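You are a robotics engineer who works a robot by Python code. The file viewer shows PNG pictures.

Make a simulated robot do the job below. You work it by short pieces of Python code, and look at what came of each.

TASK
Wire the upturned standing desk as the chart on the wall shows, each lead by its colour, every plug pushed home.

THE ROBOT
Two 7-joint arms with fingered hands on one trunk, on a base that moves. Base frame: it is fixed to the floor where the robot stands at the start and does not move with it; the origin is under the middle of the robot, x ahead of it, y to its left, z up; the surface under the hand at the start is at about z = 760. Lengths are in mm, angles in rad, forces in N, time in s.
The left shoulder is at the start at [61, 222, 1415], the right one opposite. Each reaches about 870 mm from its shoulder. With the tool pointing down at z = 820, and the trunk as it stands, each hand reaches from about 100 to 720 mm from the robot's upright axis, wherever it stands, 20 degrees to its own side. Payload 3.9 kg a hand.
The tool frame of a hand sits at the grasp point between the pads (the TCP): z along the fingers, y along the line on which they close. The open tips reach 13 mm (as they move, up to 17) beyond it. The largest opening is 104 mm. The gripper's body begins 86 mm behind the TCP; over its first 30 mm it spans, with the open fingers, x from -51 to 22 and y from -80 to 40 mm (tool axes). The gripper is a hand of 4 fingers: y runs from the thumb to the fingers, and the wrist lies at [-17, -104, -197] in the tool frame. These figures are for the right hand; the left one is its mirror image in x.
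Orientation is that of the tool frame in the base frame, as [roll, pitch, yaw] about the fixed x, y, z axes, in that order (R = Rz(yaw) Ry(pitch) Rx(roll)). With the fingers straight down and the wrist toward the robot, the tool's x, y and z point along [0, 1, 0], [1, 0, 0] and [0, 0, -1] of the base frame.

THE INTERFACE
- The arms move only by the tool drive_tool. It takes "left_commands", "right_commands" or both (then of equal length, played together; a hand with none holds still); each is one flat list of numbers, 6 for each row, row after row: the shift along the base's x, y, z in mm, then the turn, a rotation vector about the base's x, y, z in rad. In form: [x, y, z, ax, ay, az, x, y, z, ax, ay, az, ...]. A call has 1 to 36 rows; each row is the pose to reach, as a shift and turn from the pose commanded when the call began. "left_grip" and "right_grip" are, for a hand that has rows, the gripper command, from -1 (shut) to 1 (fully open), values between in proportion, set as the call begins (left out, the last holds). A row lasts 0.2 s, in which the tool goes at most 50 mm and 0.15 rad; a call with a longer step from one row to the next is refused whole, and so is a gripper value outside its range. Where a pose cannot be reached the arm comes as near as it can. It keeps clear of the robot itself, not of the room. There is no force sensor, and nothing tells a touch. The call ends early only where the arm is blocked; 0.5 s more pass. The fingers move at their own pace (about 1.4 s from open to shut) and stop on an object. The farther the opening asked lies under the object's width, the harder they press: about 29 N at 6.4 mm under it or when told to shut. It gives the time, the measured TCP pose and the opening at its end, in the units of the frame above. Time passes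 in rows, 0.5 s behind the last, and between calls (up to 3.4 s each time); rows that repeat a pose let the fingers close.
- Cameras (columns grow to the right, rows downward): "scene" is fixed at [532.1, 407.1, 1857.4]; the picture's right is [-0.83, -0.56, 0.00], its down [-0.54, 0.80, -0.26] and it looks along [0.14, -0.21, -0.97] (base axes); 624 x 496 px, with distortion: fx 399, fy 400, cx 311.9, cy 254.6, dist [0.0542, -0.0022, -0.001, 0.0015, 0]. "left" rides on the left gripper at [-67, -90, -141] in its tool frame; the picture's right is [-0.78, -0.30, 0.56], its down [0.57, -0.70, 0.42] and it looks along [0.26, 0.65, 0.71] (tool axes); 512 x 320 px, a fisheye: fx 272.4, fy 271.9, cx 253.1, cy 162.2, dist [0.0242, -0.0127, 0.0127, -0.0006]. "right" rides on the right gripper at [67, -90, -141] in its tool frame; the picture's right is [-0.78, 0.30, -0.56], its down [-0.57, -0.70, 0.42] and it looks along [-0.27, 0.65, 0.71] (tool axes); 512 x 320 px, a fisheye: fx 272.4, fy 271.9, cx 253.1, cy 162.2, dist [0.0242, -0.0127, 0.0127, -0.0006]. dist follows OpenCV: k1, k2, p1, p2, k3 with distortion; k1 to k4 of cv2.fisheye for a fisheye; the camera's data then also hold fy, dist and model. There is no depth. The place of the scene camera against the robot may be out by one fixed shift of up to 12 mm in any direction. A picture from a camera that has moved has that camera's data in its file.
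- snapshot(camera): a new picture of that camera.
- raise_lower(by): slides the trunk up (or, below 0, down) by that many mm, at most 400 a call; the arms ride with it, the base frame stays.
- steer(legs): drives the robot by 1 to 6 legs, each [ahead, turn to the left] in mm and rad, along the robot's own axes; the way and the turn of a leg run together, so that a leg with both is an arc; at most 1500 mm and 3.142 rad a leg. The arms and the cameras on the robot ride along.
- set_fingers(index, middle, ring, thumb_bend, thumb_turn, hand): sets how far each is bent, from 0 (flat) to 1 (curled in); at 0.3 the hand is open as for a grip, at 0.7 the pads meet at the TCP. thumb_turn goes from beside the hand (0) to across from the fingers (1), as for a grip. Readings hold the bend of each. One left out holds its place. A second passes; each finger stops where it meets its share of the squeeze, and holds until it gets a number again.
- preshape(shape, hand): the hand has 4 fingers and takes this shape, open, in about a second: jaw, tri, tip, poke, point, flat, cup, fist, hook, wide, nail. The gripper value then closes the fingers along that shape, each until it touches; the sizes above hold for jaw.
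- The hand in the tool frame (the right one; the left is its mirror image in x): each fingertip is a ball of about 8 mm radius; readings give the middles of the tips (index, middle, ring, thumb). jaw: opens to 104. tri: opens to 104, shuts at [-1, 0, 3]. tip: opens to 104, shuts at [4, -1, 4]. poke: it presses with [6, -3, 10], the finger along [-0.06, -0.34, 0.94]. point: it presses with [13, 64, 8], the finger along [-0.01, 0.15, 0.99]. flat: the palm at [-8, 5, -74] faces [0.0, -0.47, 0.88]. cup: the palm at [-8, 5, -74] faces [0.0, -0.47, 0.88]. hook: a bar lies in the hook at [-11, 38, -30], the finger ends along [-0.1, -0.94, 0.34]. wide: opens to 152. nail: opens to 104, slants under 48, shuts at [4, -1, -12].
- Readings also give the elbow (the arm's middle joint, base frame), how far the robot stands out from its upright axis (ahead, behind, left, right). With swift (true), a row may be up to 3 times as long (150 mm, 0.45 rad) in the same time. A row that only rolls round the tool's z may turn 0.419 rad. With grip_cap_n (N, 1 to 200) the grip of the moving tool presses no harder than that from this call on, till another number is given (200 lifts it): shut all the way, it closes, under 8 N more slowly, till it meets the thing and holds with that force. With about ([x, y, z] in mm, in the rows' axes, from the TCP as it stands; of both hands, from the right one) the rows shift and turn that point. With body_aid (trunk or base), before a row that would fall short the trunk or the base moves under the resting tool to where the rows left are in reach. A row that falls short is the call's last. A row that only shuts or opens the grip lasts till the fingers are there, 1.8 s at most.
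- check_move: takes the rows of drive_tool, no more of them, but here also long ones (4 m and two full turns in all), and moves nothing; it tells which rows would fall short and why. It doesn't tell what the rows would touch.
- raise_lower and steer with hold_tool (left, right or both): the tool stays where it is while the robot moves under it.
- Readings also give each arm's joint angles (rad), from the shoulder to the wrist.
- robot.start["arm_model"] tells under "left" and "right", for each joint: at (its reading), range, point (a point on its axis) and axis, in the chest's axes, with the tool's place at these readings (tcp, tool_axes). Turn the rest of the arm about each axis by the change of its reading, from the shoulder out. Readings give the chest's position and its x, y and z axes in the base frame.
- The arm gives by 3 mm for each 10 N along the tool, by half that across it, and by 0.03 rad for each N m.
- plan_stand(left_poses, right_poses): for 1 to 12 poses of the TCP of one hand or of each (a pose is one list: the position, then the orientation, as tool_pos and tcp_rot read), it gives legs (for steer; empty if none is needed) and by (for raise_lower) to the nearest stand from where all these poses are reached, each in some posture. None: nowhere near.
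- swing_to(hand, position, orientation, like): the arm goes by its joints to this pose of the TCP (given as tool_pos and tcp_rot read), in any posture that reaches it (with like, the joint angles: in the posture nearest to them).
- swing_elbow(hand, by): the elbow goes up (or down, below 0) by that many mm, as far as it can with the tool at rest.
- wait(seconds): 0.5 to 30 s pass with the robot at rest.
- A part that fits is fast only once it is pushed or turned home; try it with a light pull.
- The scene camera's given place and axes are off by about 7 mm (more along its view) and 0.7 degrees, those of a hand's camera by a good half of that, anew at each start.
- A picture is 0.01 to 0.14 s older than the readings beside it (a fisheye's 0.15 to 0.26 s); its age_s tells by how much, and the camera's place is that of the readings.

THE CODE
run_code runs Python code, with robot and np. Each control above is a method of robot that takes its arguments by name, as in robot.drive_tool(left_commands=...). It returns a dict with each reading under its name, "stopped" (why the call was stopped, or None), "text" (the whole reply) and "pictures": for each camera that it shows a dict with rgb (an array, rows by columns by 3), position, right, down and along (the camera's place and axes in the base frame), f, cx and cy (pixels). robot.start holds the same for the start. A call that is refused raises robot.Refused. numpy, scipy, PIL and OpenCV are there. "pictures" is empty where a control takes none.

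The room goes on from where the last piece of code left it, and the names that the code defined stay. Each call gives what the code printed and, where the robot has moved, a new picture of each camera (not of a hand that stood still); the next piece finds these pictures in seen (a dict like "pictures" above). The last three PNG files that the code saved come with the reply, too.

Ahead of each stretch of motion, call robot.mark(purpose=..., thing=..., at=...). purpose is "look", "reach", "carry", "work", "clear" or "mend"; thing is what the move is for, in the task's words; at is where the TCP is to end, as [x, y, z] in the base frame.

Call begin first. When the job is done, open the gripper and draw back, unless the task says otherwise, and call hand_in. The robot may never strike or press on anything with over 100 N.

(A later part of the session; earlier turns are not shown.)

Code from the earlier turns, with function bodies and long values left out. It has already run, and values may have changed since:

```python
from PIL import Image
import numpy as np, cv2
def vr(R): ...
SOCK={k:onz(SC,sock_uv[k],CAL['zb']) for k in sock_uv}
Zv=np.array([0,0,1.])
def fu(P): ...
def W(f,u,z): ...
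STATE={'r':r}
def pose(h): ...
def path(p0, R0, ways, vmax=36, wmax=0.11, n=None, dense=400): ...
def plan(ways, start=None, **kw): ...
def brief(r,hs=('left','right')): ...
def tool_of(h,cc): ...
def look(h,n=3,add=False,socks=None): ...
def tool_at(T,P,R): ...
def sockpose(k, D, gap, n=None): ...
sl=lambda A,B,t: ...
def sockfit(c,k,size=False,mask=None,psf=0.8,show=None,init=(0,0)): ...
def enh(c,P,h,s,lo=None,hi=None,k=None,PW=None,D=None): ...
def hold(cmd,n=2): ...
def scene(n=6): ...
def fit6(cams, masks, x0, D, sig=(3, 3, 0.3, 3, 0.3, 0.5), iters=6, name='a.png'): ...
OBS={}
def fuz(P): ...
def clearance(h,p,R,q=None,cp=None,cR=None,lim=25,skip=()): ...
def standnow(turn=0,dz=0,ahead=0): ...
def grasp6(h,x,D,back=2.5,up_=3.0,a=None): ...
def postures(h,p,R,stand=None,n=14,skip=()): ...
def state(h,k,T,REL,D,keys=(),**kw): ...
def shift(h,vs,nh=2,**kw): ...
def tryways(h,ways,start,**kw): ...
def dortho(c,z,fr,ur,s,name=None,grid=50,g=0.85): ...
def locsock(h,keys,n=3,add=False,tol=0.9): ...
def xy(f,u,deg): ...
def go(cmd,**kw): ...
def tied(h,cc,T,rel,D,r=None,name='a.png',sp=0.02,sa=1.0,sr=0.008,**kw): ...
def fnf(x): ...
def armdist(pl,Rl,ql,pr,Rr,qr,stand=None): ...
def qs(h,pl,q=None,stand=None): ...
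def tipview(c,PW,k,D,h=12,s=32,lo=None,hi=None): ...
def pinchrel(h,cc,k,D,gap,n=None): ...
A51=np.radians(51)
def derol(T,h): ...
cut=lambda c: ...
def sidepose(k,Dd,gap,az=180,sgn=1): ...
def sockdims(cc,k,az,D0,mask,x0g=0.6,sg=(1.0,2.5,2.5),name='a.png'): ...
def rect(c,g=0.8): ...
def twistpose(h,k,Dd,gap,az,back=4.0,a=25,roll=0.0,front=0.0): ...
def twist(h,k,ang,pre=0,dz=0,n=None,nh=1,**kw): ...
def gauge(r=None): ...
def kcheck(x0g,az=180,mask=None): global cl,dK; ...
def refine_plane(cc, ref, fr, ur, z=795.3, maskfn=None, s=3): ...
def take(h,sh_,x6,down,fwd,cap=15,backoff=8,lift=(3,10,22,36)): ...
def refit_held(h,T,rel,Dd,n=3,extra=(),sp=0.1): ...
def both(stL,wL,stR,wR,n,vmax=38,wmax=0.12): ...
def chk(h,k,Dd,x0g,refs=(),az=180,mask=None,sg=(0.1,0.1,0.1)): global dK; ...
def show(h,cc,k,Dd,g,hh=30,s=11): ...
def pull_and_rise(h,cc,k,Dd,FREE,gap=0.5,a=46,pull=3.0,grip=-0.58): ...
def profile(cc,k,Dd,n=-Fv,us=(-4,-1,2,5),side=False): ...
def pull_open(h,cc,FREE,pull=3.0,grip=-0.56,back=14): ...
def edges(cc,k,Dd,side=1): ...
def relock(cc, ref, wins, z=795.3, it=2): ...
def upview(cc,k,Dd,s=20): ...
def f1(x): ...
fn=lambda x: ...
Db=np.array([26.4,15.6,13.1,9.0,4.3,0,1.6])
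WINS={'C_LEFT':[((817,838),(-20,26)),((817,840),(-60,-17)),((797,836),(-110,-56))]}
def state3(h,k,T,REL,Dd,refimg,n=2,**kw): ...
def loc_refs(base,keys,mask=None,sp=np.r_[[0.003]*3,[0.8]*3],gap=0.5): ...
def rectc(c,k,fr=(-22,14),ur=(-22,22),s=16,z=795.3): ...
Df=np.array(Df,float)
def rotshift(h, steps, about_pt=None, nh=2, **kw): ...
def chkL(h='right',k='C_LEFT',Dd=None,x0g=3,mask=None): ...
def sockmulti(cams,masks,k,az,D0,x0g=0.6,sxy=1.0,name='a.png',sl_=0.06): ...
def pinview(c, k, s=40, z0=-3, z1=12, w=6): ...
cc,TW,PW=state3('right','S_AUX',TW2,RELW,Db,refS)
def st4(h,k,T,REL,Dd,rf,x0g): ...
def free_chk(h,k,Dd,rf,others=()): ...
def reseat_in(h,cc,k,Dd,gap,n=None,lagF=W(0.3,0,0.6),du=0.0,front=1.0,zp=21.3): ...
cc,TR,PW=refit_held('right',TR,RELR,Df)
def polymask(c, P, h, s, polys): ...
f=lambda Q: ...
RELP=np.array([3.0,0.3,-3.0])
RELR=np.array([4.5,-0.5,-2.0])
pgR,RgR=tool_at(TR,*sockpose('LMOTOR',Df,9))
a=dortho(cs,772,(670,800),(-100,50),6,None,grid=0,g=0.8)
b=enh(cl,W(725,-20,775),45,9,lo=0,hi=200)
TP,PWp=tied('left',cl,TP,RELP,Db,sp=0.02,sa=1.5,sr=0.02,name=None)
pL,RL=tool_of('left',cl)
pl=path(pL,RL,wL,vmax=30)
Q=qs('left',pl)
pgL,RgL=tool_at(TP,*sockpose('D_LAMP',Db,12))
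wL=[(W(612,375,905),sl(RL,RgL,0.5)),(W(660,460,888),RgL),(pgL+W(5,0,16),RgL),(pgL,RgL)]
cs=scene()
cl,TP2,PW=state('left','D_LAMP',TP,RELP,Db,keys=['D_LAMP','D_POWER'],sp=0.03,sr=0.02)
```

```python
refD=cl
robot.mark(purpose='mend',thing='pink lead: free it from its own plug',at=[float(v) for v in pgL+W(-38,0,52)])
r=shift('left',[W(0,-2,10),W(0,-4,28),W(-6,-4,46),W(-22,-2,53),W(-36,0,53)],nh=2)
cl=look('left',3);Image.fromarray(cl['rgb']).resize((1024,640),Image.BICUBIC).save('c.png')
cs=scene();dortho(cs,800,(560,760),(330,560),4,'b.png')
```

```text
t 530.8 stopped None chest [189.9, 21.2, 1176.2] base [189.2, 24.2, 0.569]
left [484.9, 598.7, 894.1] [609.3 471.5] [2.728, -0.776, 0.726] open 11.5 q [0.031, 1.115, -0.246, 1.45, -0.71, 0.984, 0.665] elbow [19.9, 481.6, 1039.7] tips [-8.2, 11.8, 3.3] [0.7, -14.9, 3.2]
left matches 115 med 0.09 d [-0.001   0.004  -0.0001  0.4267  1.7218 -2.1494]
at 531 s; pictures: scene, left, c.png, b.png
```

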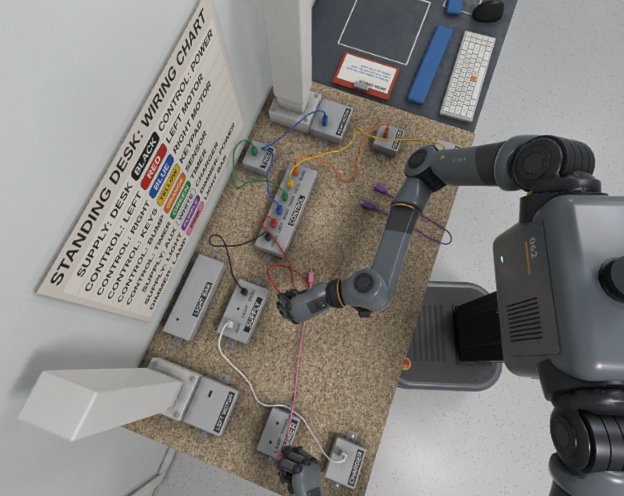

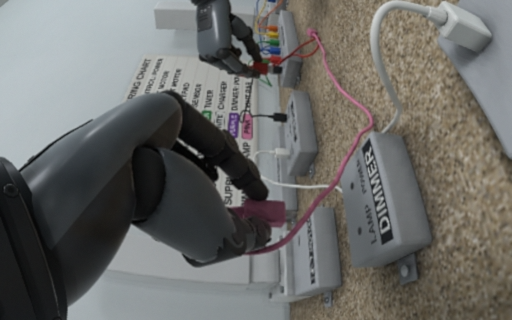

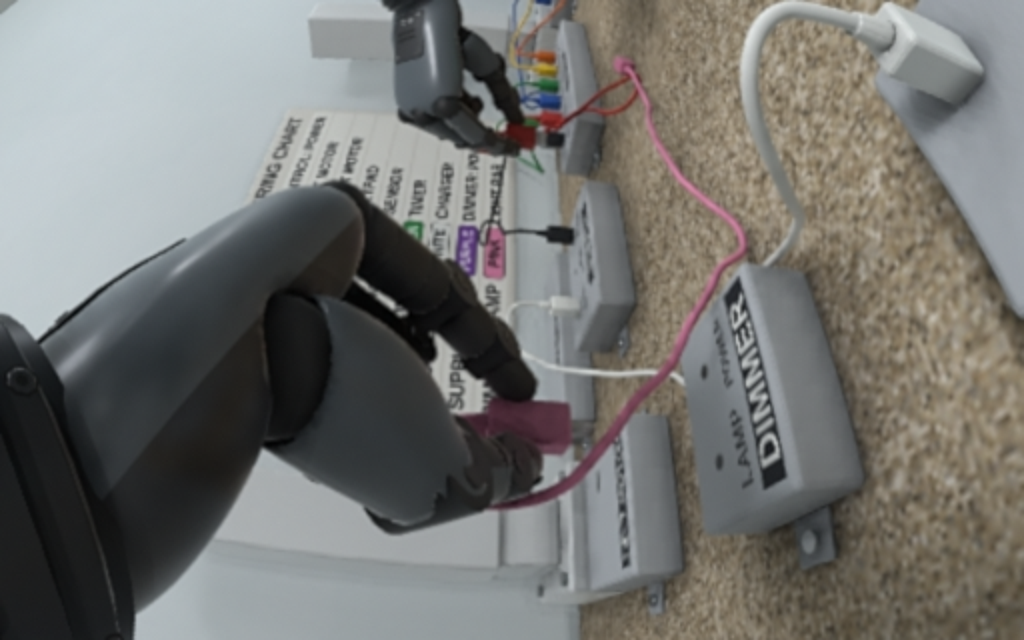

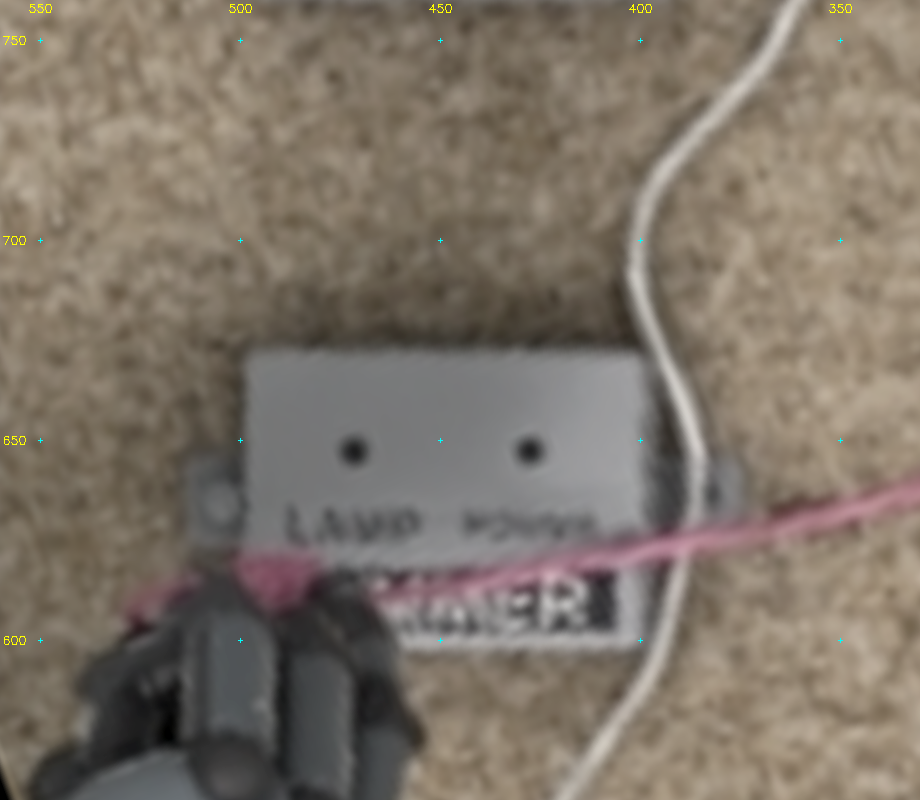

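```python
cl=look('left',8)
print(np.round(fuz(np.array(cl['position'])-SOCK['CHARGER'])))
x=sockmulti([cl],[None],'CHARGER',180,Db,sxy=0.6,name='a.png')
Image.fromarray(enh(cl,SOCK['CHARGER']+Zv*12,45,9,lo=60,hi=220)).save('b.png')
cs=scene(10)
x2=fit6([cs],[None],np.r_[xy(712,48,-87),8,0,0],Db,sig=(4,4,0.3,5,0.3,0.02),name=None);print(np.round(fu(np.r_[x2[:2],0]),1),np.degrees(x2[2]-0.231))
for f_,u_,az_ in ((712,48,-87),(700,120,-87),(640,100,-87)):
  for turn in (0,0.26):
    p_,R_,_=grasp6('right',np.r_[xy(f_,u_,az_),0,0,0],Db,back=5,up_=2.7,a=A51);print('right',f_,u_,turn,'wrist',np.round(fuz(p_+R_@[-17,-104,-197])));postures('right',p_,R_,stand=standnow(turn),n=3,skip=('DESK',))
pl_,Rl_=tool_at(TW,*sockpose('LIGHTBAR',Db,2))
for turn in (0.26,0.4): print('right at LIGHTBAR',turn);postures('right',pl_,Rl_,stand=standnow(turn),n=4,skip=('DESK',))
pl_,Rl_=tool_at(TP,*sockpose('LIGHTBAR',Db,2))
for turn in (-0.34,-0.2,0): print('left at LIGHTBAR',turn);postures('left',pl_,Rl_,stand=standnow(turn),n=4,skip=('DESK',))
```

```text
left matches 112 med 0.08 d [-0.001   0.004  -0.0001  0.443   1.7263 -2.1528]
[-31. 108. 118.]
CHARGER gap 1.15 xy [ 0.49 -1.34] lean F,U [-0.012  0.09 ] twist 0.14 sd [0.34 0.12 0.33 0.01 0.01 0.01] rms [16.8]
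fit [687.47 214.67  -0.85   6.31   0.15  -0.  ] sd [1.06 1.2  0.06 4.13 0.18 0.02] rms [11.4]
[718.4  51.2] -61.933632224958025
right 712 48 0 wrist [815. 181. 924.]
right 712 48 0.26 wrist [815. 181. 924.]
[0.94, 0.55, -1.09, 1.06, 1.61, -1.98, -1.45] [634.0, -96.0, 1047.0] {'SUPPLY': ('wrist', 38), 'P_S_DESK': ('wrist', 38), 'Q_S_DESK': ('wrist', 26)}
right 700 120 0 wrist [803. 253. 924.]
right 700 120 0.26 wrist [803. 253. 924.]
[1.16, 0.23, -1.29, 0.57, 1.75, -1.92, -1.58] [598.0, 6.0, 1071.0] {'SUPPLY': ('th3', 36), 'Q_S_AUX': ('wrist', 36)}
right 640 100 0 wrist [743. 233. 924.]
right 640 100 0.26 wrist [743. 233. 924.]
[1.2, 0.48, -1.73, 0.79, -1.05, 1.71, 1.45] [639.0, -49.0, 1090.0] {'Q_S_DESK': ('j6', 36)}
right at LIGHTBAR 0.26
[0.76, 0.03, -0.05, 0.77, -0.14, -0.32, -0.55] [548.0, -23.0, 984.0] {'SUPPLY': ('cam', 33), 'LIGHTBARBOX': ('th1', 16), 'WALL': ('ring1', 38), 'P_S_DESK': ('cam', 37), 'Q_S_DESK': ('cam', 35), 'P_S_AUX': ('cam', 22), 'Q_S_AUX': ('cam', 17)}
[0.77, 0.24, -0.5, 0.76, -0.21, -0.29, 0.02] [579.0, -59.0, 992.0] {'SUPPLY': ('cam', 33), 'LIGHTBARBOX': ('th1', 16), 'WALL': ('ring1', 38), 'P_S_DESK': ('cam', 37), 'Q_S_DESK': ('j6', 33), 'P_S_AUX': ('cam', 22), 'Q_S_AUX': ('cam', 17)}
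[0.95, -0.25, 0.76, 0.79, -0.12, -0.38, -1.37] [518.0, 41.0, 1018.0] {'SUPPLY': ('cam', 33), 'LIGHTBARBOX': ('th1', 16), 'WALL': ('ring1', 38), 'P_S_DESK': ('cam', 37), 'Q_S_DESK': ('cam', 35), 'P_S_AUX': ('cam', 22), 'Q_S_AUX': ('cam', 17)}
right at LIGHTBAR 0.4
[0.59, 0.41, -0.42, 1.01, -0.17, -0.38, 0.0] [591.0, -75.0, 970.0] {'SUPPLY': ('cam', 33), 'LIGHTBARBOX': ('th1', 16), 'WALL': ('ring1', 38), 'P_S_DESK': ('cam', 37), 'Q_S_DESK': ('j6', 34), 'P_S_AUX': ('cam', 22), 'Q_S_AUX': ('cam', 17)}
[0.61, 0.5, -0.56, 1.0, -0.21, -0.37, 0.2] [606.0, -86.0, 981.0] {'SUPPLY': ('cam', 33), 'LIGHTBARBOX': ('th1', 16), 'WALL': ('ring1', 38), 'P_S_DESK': ('cam', 37), 'Q_S_DESK': ('j6', 24), 'P_S_AUX': ('cam', 22), 'Q_S_AUX': ('cam', 17)}
[0.7, 0.65, -0.85, 0.99, -0.29, -0.36, 0.6] [634.0, -101.0, 1011.0] {'SUPPLY': ('cam', 33), 'LIGHTBARBOX': ('th1', 16), 'WALL': ('ring1', 38), 'P_S_DESK': ('j6', 24), 'Q_S_DESK': ('j6', 7), 'P_S_AUX': ('cam', 22), 'Q_S_AUX': ('cam', 17)}
[0.73, 0.69, -0.94, 0.99, -0.31, -0.35, 0.71] [641.0, -103.0, 1020.0] {'SUPPLY': ('cam', 33), 'LIGHTBARBOX': ('th1', 16), 'WALL': ('ring1', 38), 'P_S_DESK': ('j6', 22), 'Q_S_DESK': ('j6', 4), 'P_S_AUX': ('cam', 22), 'Q_S_AUX': ('cam', 17)}
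left at LIGHTBAR -0.34
[0.78, 0.54, -0.08, 0.71, 1.66, -0.89, -2.15] [494.0, 314.0, 1030.0] {'LIGHTBARBOX': ('th1', 17), 'LMOTORBOX': ('cam', 37), 'LLEG': ('wrist', -2)}
[0.9, 0.63, -1.12, 0.32, -0.11, 0.83, 0.38] [507.0, 310.0, 1046.0] {'LIGHTBARBOX': ('th1', 17), 'LMOTORBOX': ('cam', 37), 'LLEG': ('wrist', -2)}
[0.9, 0.64, -1.16, 0.34, -0.07, 0.82, 0.37] [506.0, 313.0, 1047.0] {'LIGHTBARBOX': ('th1', 17), 'LMOTORBOX': ('cam', 37), 'LLEG': ('wrist', -2)}
[0.98, 0.75, -1.58, 0.52, 0.42, 0.75, 0.24] [506.0, 334.0, 1068.0] {'LIGHTBARBOX': ('th1', 17), 'LMOTORBOX': ('cam', 37), 'LLEG': ('wrist', -2)}
left at LIGHTBAR -0.2
left at LIGHTBAR 0
at 531 s; pictures: a.png, b.png
```

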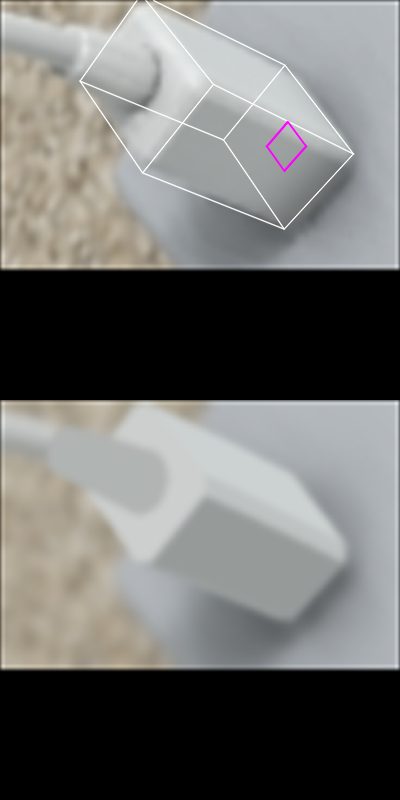

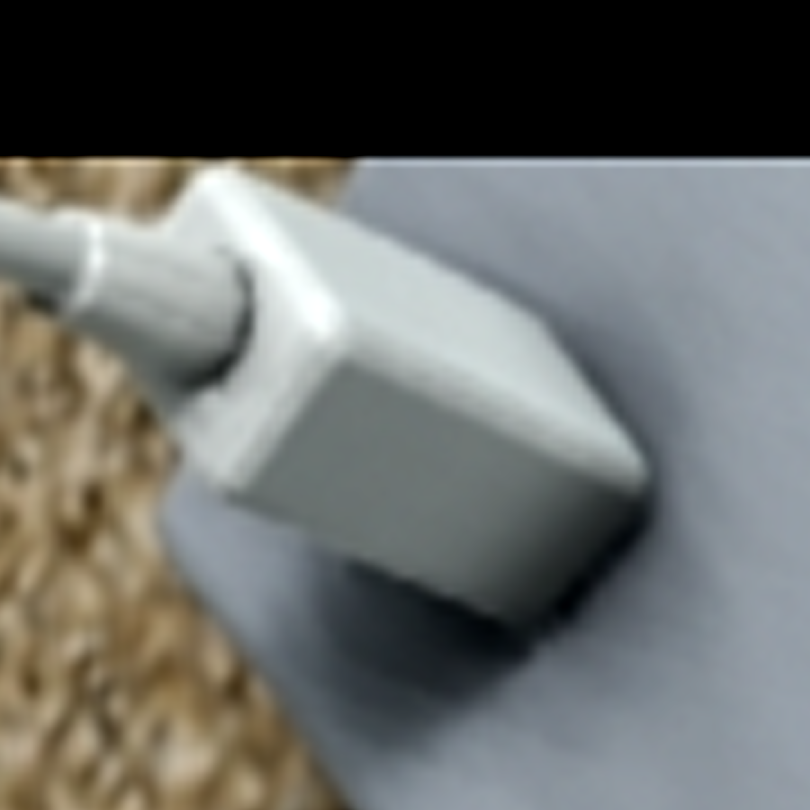

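```python
robot.mark(purpose='carry',thing='red lead: second plug to LEFT MOTOR',at=[float(v) for v in pgR])
r=robot.steer(legs=[[0,0.30]],hold_tool='both');STATE['r']=r;brief(r,['left','right']);print(r['text'][:300])
cs=scene();dortho(cs,762,(370,1040),(-330,560),1.6,'b.png')
```

```text
t 534.1 stopped None chest [189.9, 21.0, 1176.6] base [189.5, 25.1, 0.862]
left [487.8, 596.9, 893.2] [611.7 469.1] [2.722, -0.776, 0.722] open 11.5 q [0.56, 0.838, -0.621, 1.199, -0.857, 1.065, 0.716] elbow [33.3, 471.3, 1021.3] tips [-8.2, 11.8, 3.3] [0.7, -14.9, 3.2]
right [683.9, 313.3, 879.4] [737.5 148. ] [2.787, 0.778, 2.678] open 12.0 q [0.239, 0.82, -0.906, 2.112, -0.494, -1.251, 0.599] elbow [604.1, -132.5, 969.3] tips [8.2, 11.7, 4.5] [0.9, -18.0, 3.0]
time: 534.1
left_tool_pos: [487.8, 596.9, 893.2]
left_tcp_rot: [2.722, -0.776, 0.722]
left_opening: 11.5
left_shape: tip
left_bend: [0.67, 1.0, 1.0, 0.66, 1.0]
left_fingertips: [[-8.2, 11.8, 3.3], [10.3, -2.0, -58.2], [30.7, -5.9, -63.5], [0.7, -14.9, 3.2]]
left_joint angles: [0.56, 0.838, -0.621, 1
at 534 s; pictures: scene, right, left, b.png
```

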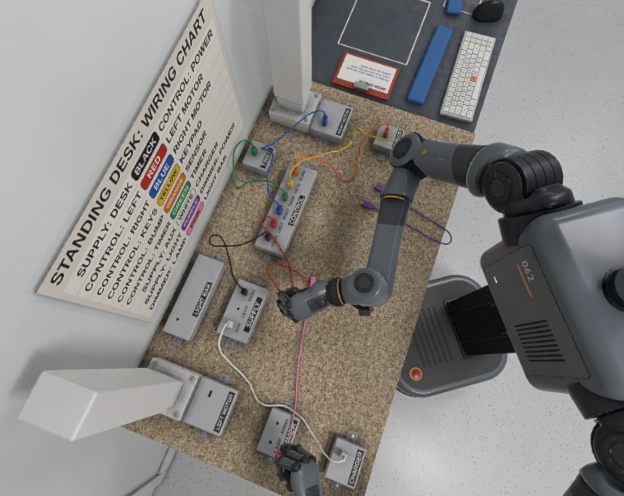

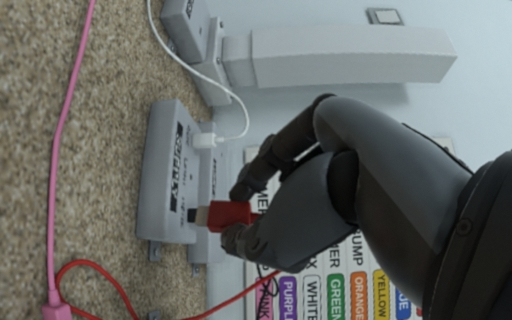

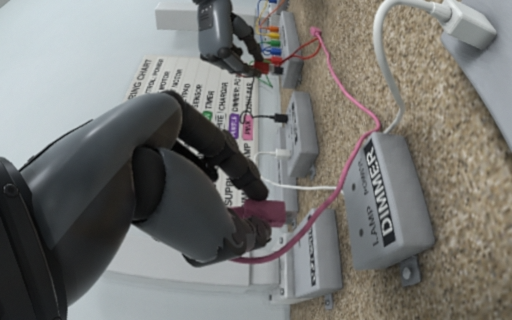

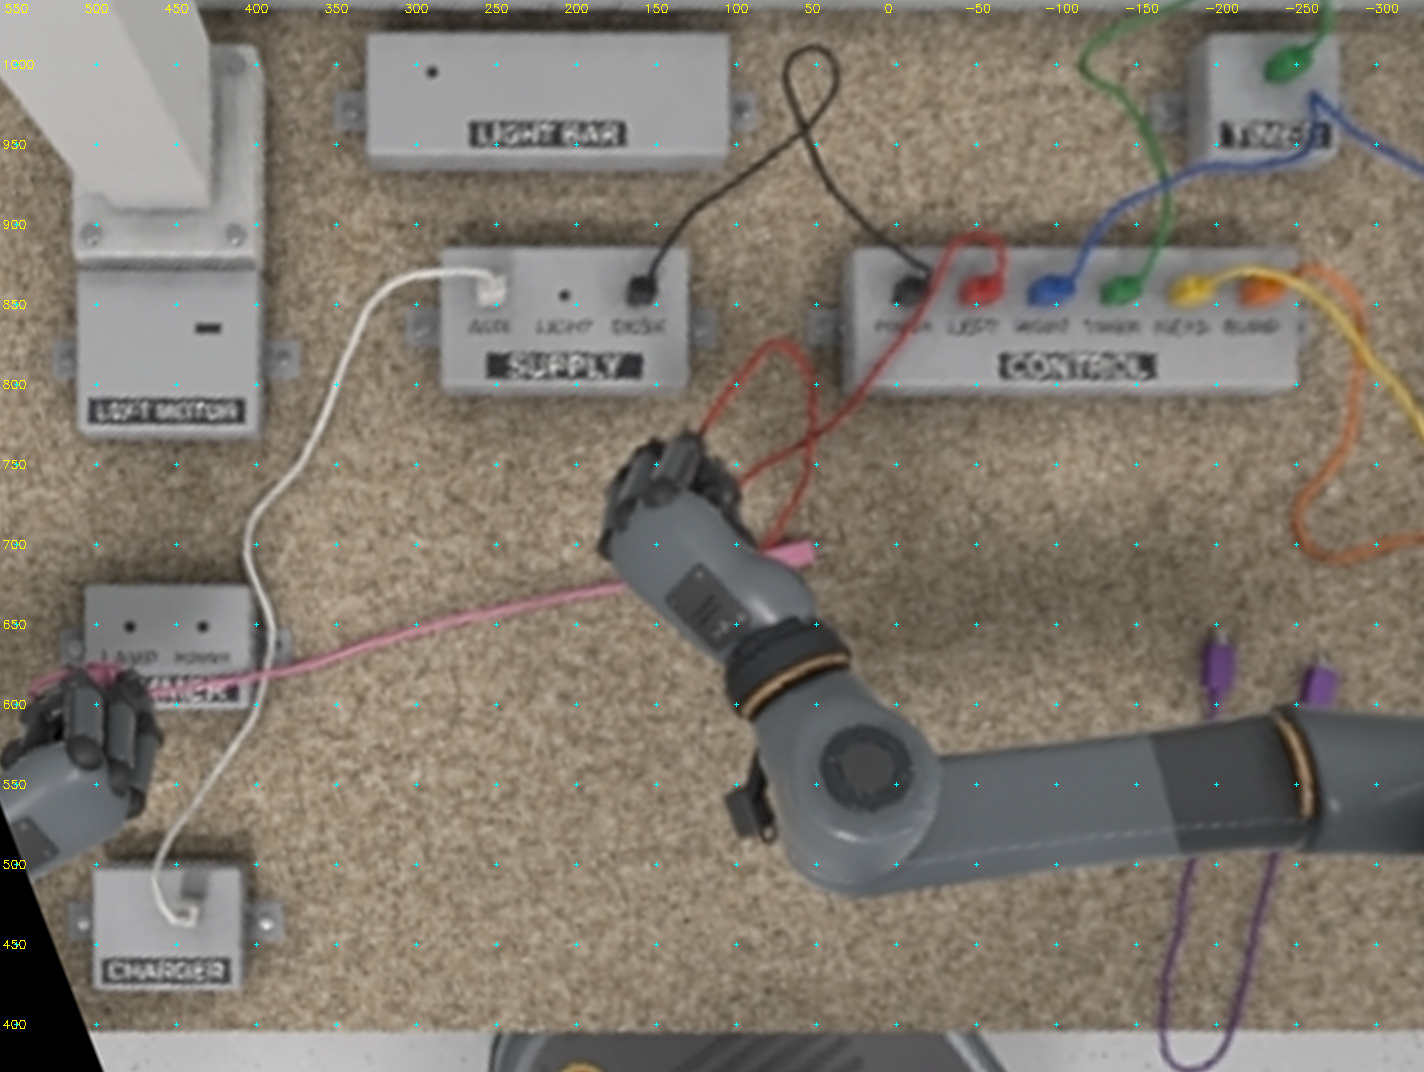

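```python
cc=look('right',5);TR,PW=tied('right',cc,TR,RELR,Df,sp=0.1,sa=1.5,sr=0.02,name=None);print('angle',np.degrees(np.arccos(TR[1][2,0])))
p2,R2=tool_of('right',cc);pgR,RgR=tool_at(TR,*sockpose('LMOTOR',Df,12))
pL,RL=pose('left');qL=np.array(STATE['r']['left_joint angles'])
wR=[(W(765,300,900),sl(R2,RgR,0.8))]
pl=path(p2,R2,wR+[(W(808,400,885),RgR),(pgR+Zv*10,RgR),(pgR,RgR)],vmax=30);Q=qs('right',pl)
for i in range(0,len(pl),2): print(i,np.round(fuz(pl[i][0])),np.round(Q[i],2),armdist(pL,RL,qL,*pl[i],Q[i]),'cam',np.round(fuz(pl[i][0]+pl[i][1]@[67,-90,-141])),clearance('right',*pl[i],Q[i],*standnow(),skip=('DESK',)))
r=go(hold(plan({'right':wR},start={'right':(p2,R2)},vmax=28),1))
cs=scene();dortho(cs,762,(370,1040),(-330,560),1.6,'b.png')
cl=look('left',3);Image.fromarray(cl['rgb']).resize((1024,640),Image.BICUBIC).save('c.png')
```

```text
right matches 128 med 0.09 d [ 0.0007  0.0013 -0.0004 -1.7879 -0.1407  0.0105]
in hand change [ 0.132 -0.09  -0.342  0.004 -0.083 -0.021] sd [0.056 0.089 0.136 0.014 0.007 0.005] rms [6.0]
rel [ 4.43 -0.5  -2.72]
angle 52.773036169028465
0 [738. 160. 882.] [ 0.26  0.78 -0.91  2.08 -0.49 -1.24  0.58] (227, 'idx3', 'palmI') cam [562. 130. 905.] {}
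2 [746. 212. 893.] [ 0.38  0.7  -0.94  1.98 -0.44 -1.19  0.51] (186, 'idx3', 'palmI') cam [573. 167. 913.] {}
4 [757. 267. 899.] [ 0.51  0.62 -0.96  1.84 -0.39 -1.1   0.46] (147, 'mid1', 'palmI') cam [588. 207. 916.] {}
6 [772. 322. 899.] [ 0.63  0.53 -0.99  1.65 -0.35 -1.    0.43] (113, 'ring1', 'palmI') cam [607. 250. 914.] {}
8 [794. 373. 892.] [ 0.75  0.42 -1.    1.4  -0.34 -0.88  0.45] (97, 'ring1', 'palmI') cam [631. 297. 906.] {}
10 [819. 418. 871.] [ 0.86  0.28 -1.03  1.06 -0.37 -0.72  0.53] (84, 'idx2', 'cam') cam [658. 338. 884.] {}
12 [825. 426. 841.] [ 0.87  0.22 -1.05  0.89 -0.46 -0.63  0.64] (88, 'idx2', 'cam') cam [664. 347. 854.] {}
t 536.2 stopped None chest [189.7, 21.1, 1176.6] base [189.5, 25.1, 0.861]
right [676.3, 469.5, 900.6] [766.  301.8] [2.768, 0.842, 2.916] open 14.2 q [0.59, 0.59, -0.986, 1.738, -0.353, -1.031, 0.447] elbow [613.9, -11.3, 979.1] tips [7.8, 12.2, 4.0] [0.6, -18.6, 2.8]
left matches 101 med 0.09 d [-0.0003  0.0038 -0.001   0.0326  2.8592 -1.8198]
at 536 s; pictures: scene, right, b.png, c.png
```

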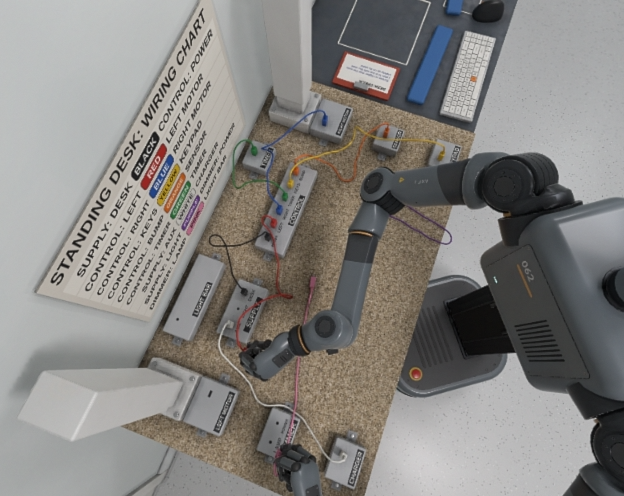

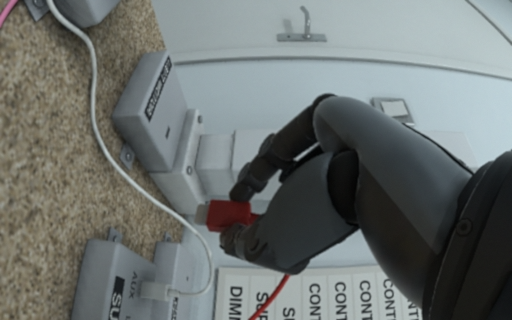

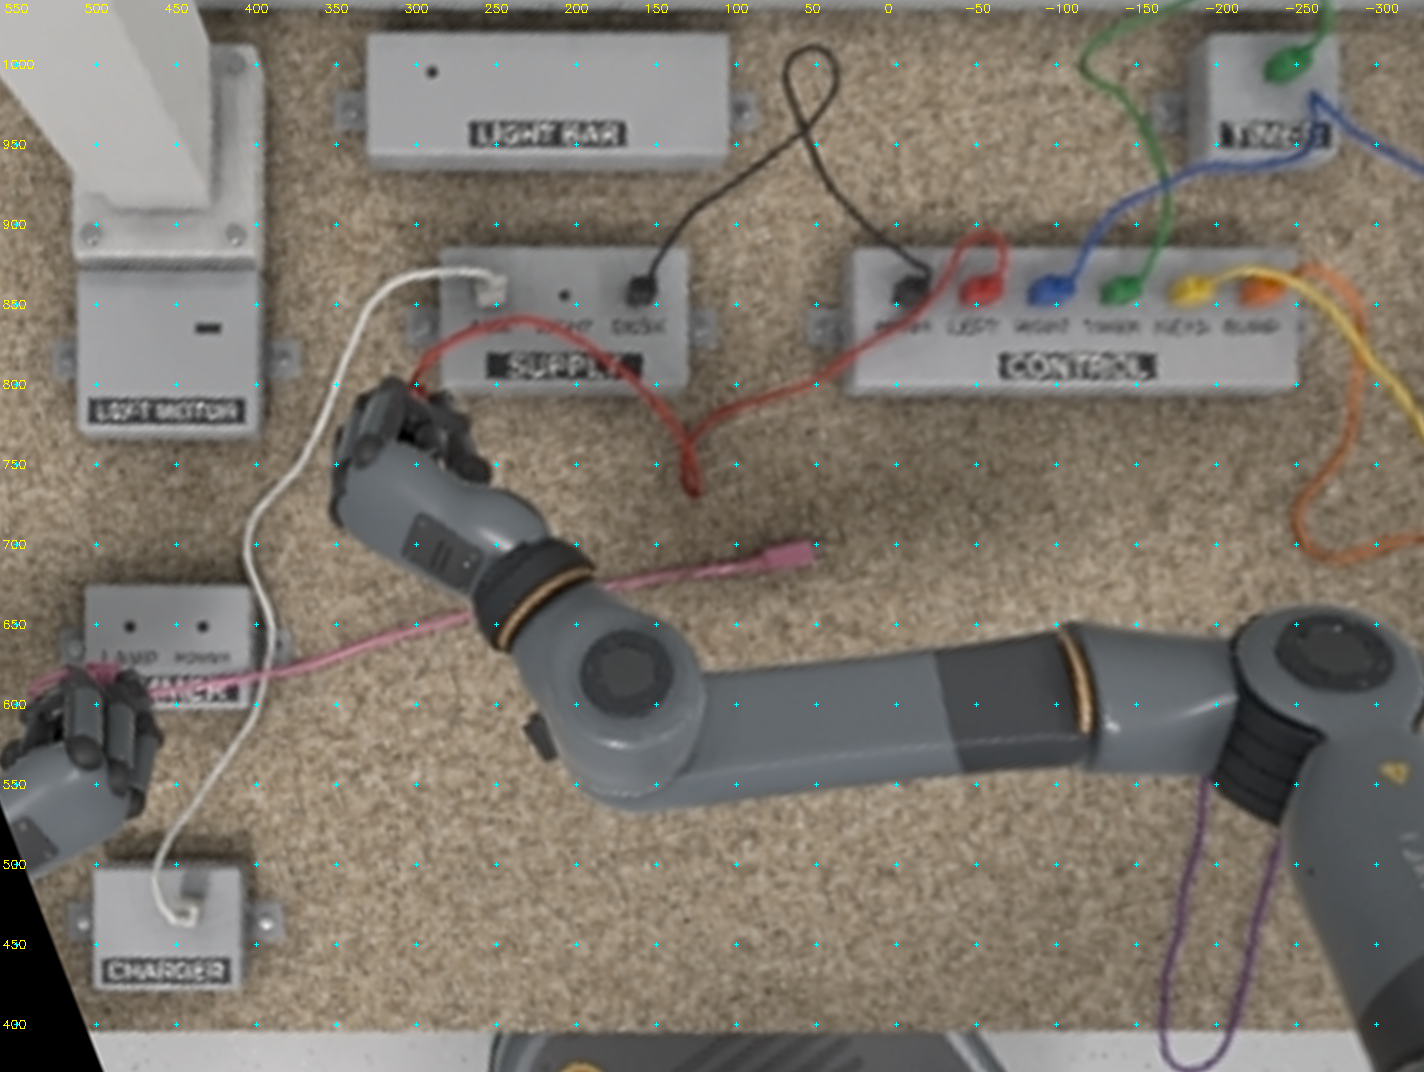

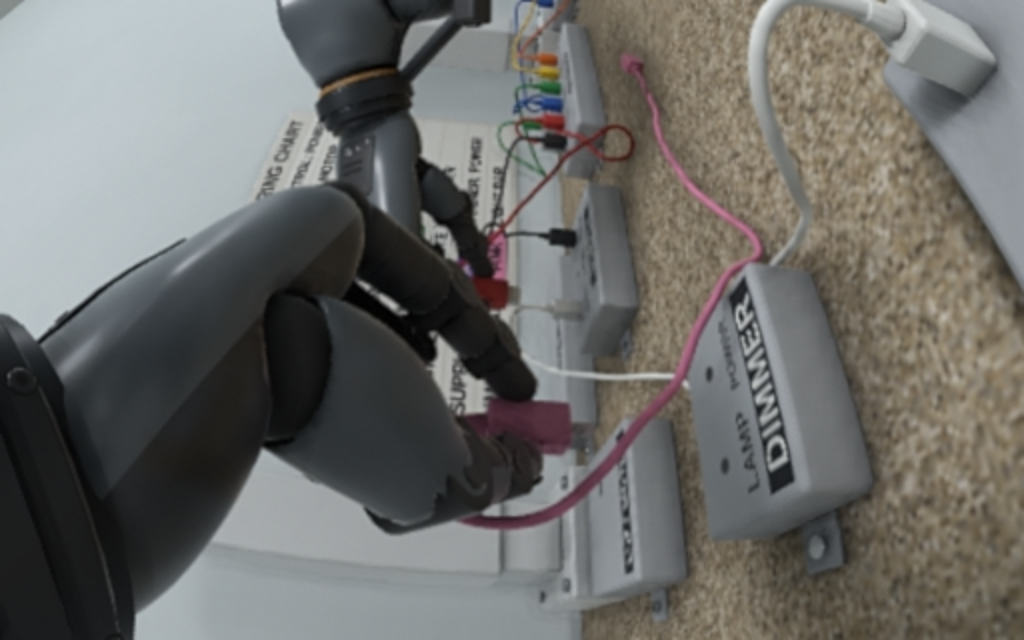

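```python
cc=look('right',4);p2,R2=tool_of('right',cc)
refM=cc
wR=[(W(800,385,888),RgR)]
r=go(hold(plan({'right':wR},start={'right':(p2,R2)},vmax=18),1));print(gauge())
cs=scene();dortho(cs,762,(600,1040),(-130,560),2,'b.png')
cl=look('left',3);Image.fromarray(cl['rgb']).resize((1024,640),Image.BICUBIC).save('c.png')
```

```text
right matches 103 med 0.07 d [-0.0027  0.001  -0.0018 -1.4159 -0.6125  0.7877]
t 537.9 stopped None chest [187.5, 22.6, 1175.2] base [189.5, 25.1, 0.861]
right [689.9, 556.0, 890.6] [799.1 382.9] [2.768, 0.865, 2.983] open 12.0 q [0.78, 0.419, -1.028, 1.36, -0.318, -0.848, 0.459] elbow [600.8, 59.3, 996.8] tips [9.1, 12.9, 5.7] [1.3, -17.9, 3.0]
[1. 4.]
left matches 108 med 0.1 d [-0.0004  0.0037 -0.0007 -0.1035  2.5277 -1.6032]
at 538 s; pictures: scene, right, b.png, c.png
```

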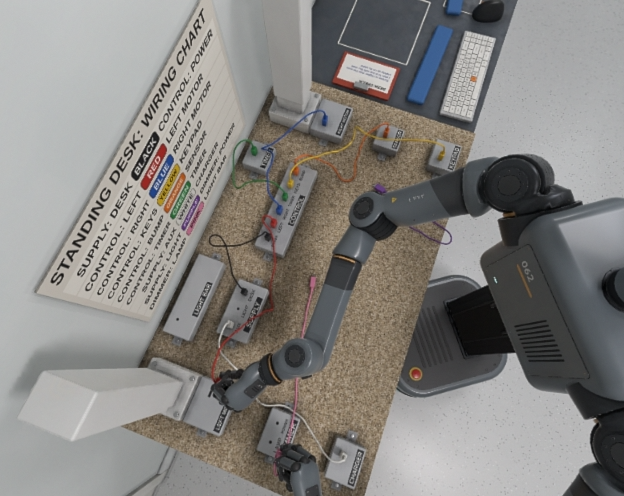

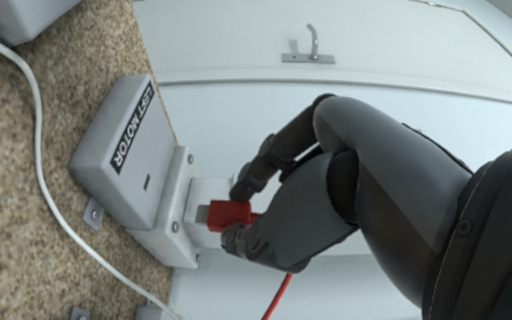

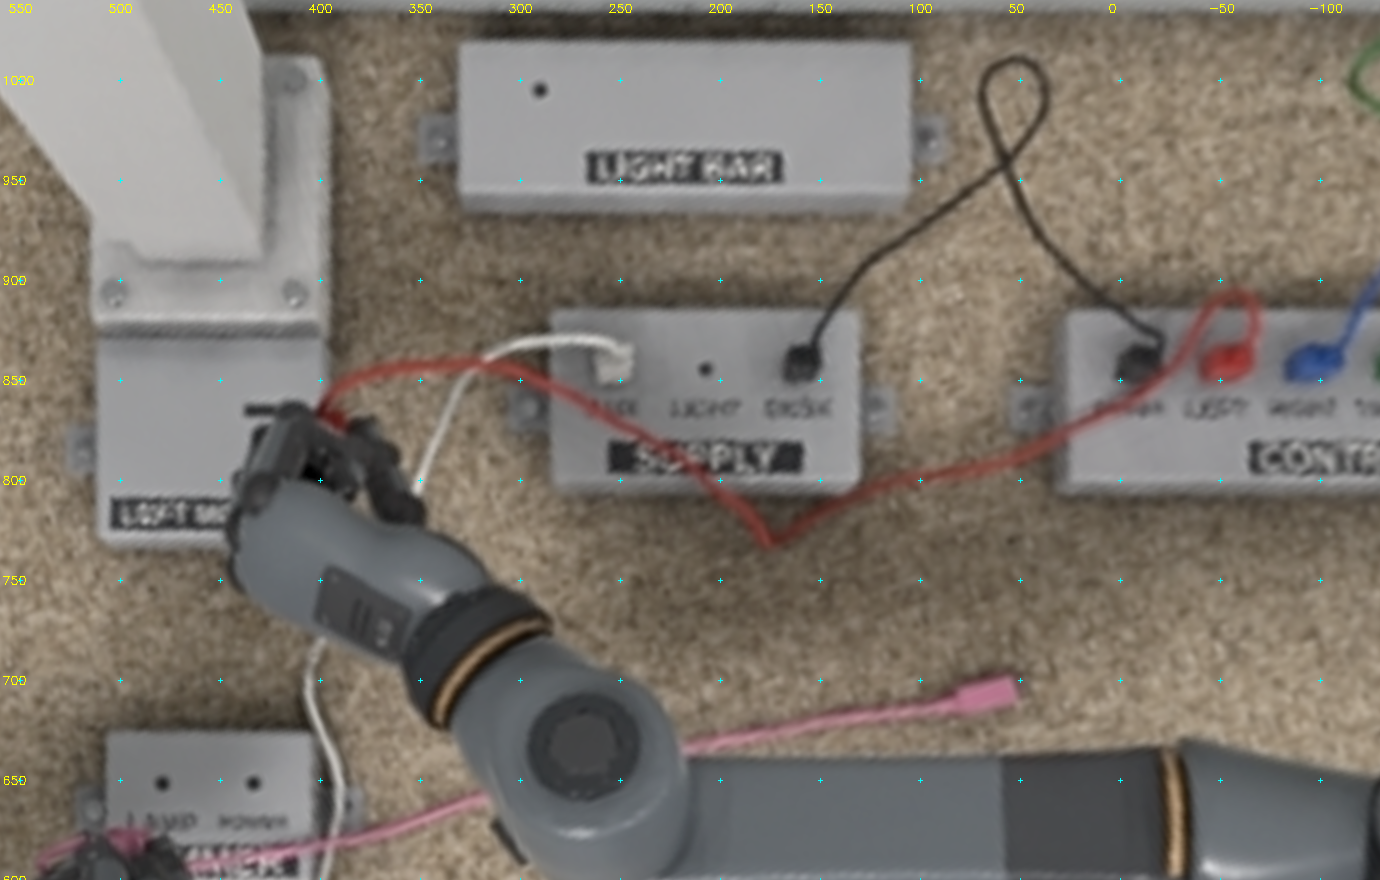

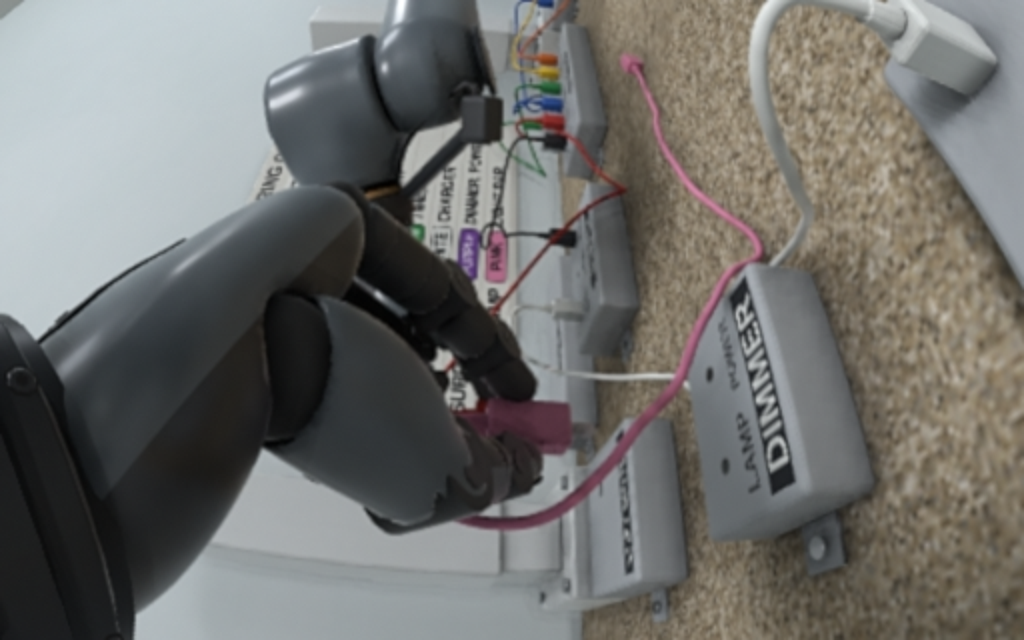

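```python
cc=locsock('right',['LMOTOR'],n=6,tol=2.5);refM=cc
TR,PW=tied('right',cc,TR,RELR,Df,sp=0.1,sa=1.5,sr=0.02);print('angle',np.degrees(np.arccos(TR[1][2,0])),np.round(fuz(PW[1].T),3))
Image.fromarray(rectc(cc,'LMOTOR',fr=(-70,70),ur=(-45,90),s=6)).save('b.png')
print(np.round(fuz(SOCK['LMOTOR']),1))
```

```text
{'LMOTOR': ([-0.06, -0.13], [0.03, -0.17], 2.3)}
right matches 98 med 0.1 d [ 0.0002  0.0016 -0.0005 -1.3363 -0.6445  0.392 ]
in hand change [-0.827  0.387 -0.563 -0.018  0.024 -0.04 ] sd [0.05  0.087 0.142 0.012 0.007 0.004] rms [5.6]
rel [ 3.73  0.08 -2.47]
angle 51.22591839941472 [[ 0.027  0.039 -0.999]
 [ 0.004 -0.999 -0.039]
 [-1.    -0.003 -0.027]]
[828.  425.  795.3]
at 538 s; pictures: a.png, b.png
```

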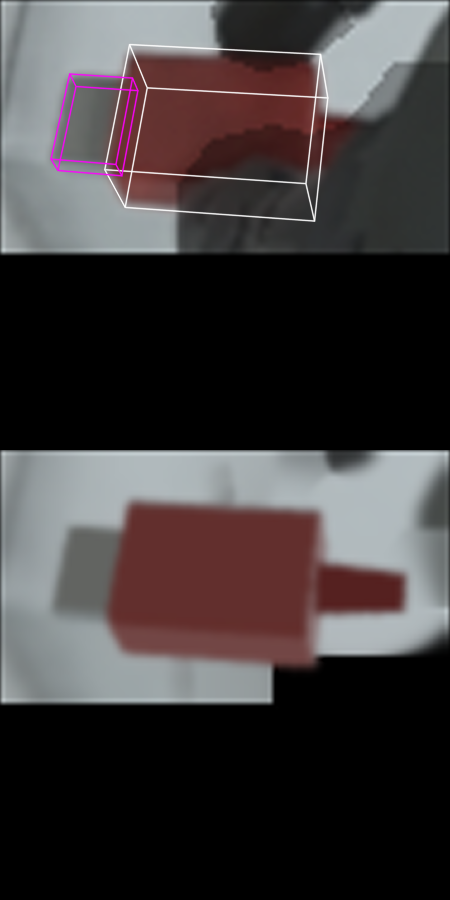

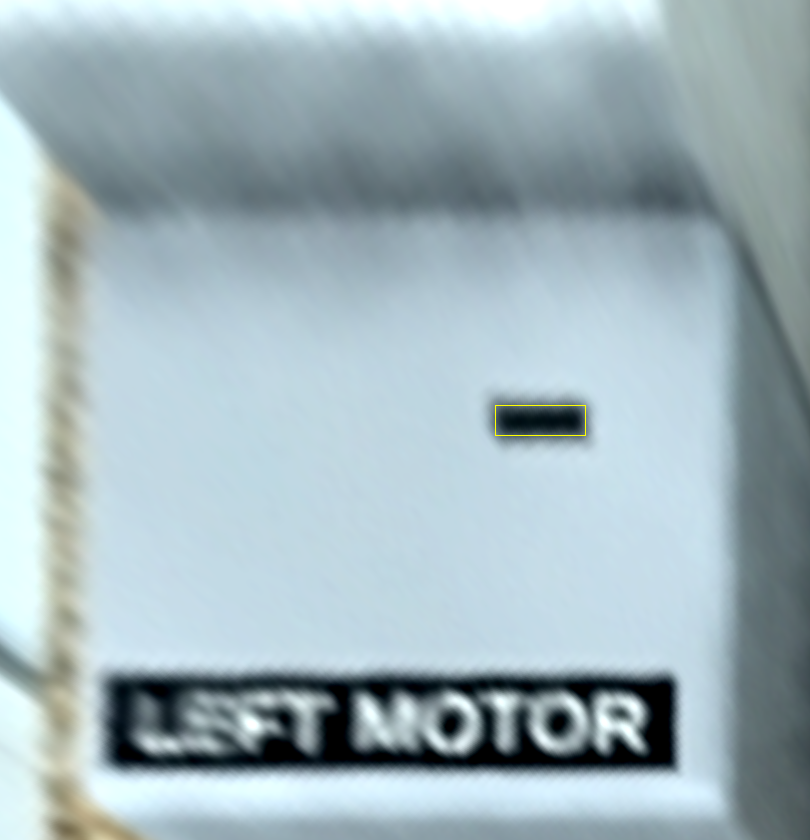

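```python
RELR=np.array([4.0,-0.2,-2.3])
WINS['LMOTOR']=[((766,790),(398,435)),((766,790),(435,470)),((766,790),(470,502))]
p2,R2=tool_of('right',cc);pgR,RgR=tool_at(TR,*sockpose('LMOTOR',Df,11))
wR=[(pgR+W(-4,-6,18),RgR),(pgR,RgR)]
r=go(hold(plan({'right':wR},start={'right':(p2,R2)},vmax=18),2));STATE['cmd']=(pgR,RgR)
cc,TR2,PW=state3('right','LMOTOR',TR,RELR,Df,refM)
print(sockfit(cc,'LMOTOR'))
cl=look('left',6);Image.fromarray(enh(cl,SOCK['LMOTOR']+Zv*25,40,10,lo=0,hi=200)).save('c.png')
```

```text
t 540.1 stopped None chest [187.5, 22.5, 1175.2] base [189.5, 25.1, 0.861]
right [706.3, 603.8, 843.6] [826.  425.7] [2.831, 0.854, 3.027] open 12.4 q [0.894, 0.225, -1.056, 0.911, -0.349, -0.656, 0.55] elbow [564.4, 113.2, 1006.3] tips [8.2, 12.4, 3.8] [0.7, -19.3, 3.0]
right matches 57 med 0.1 d [-0.0013  0.0007 -0.0008 -1.5931 -1.8519  1.6402]
  win 0.15 -0.02 0.99
  win 0.15 0.05 0.99
  win 0.15 0.38 0.93
lag [0.72 1.74 1.26] gauge [1. 3.]
in hand change [ 0.95  -0.365 -0.399 -0.018 -0.049  0.009] sd [0.054 0.083 0.146 0.013 0.008 0.004] rms [5.2]
rel [ 4.81 -0.56 -2.95]
in hand change [ 0.759 -0.294 -0.407 -0.015 -0.001  0.001] sd [0.048 0.08  0.144 0.013 0.008 0.004] rms [5.2]
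rel [ 4.76 -0.46 -2.72]
TIP [-0.76  1.04 12.1 ] [-0.048 -0.008 -0.031]
index [-2.4 17.  39.9] thumb [ -1.9 -15.6  39.8]
{'uv': array([179.10058539, 214.29098738]), 'd': array([-0.13, -0.2 ]), 'mm': array([ 0.01, -0.3 ]), 'amp': np.float64(-42.1), 'rms': 3.2}
left matches 109 med 0.1 d [-0.0004  0.0036 -0.0009 -0.0155  2.6566 -1.6495]
at 544 s; pictures: scene, right, b.png, c.png
```

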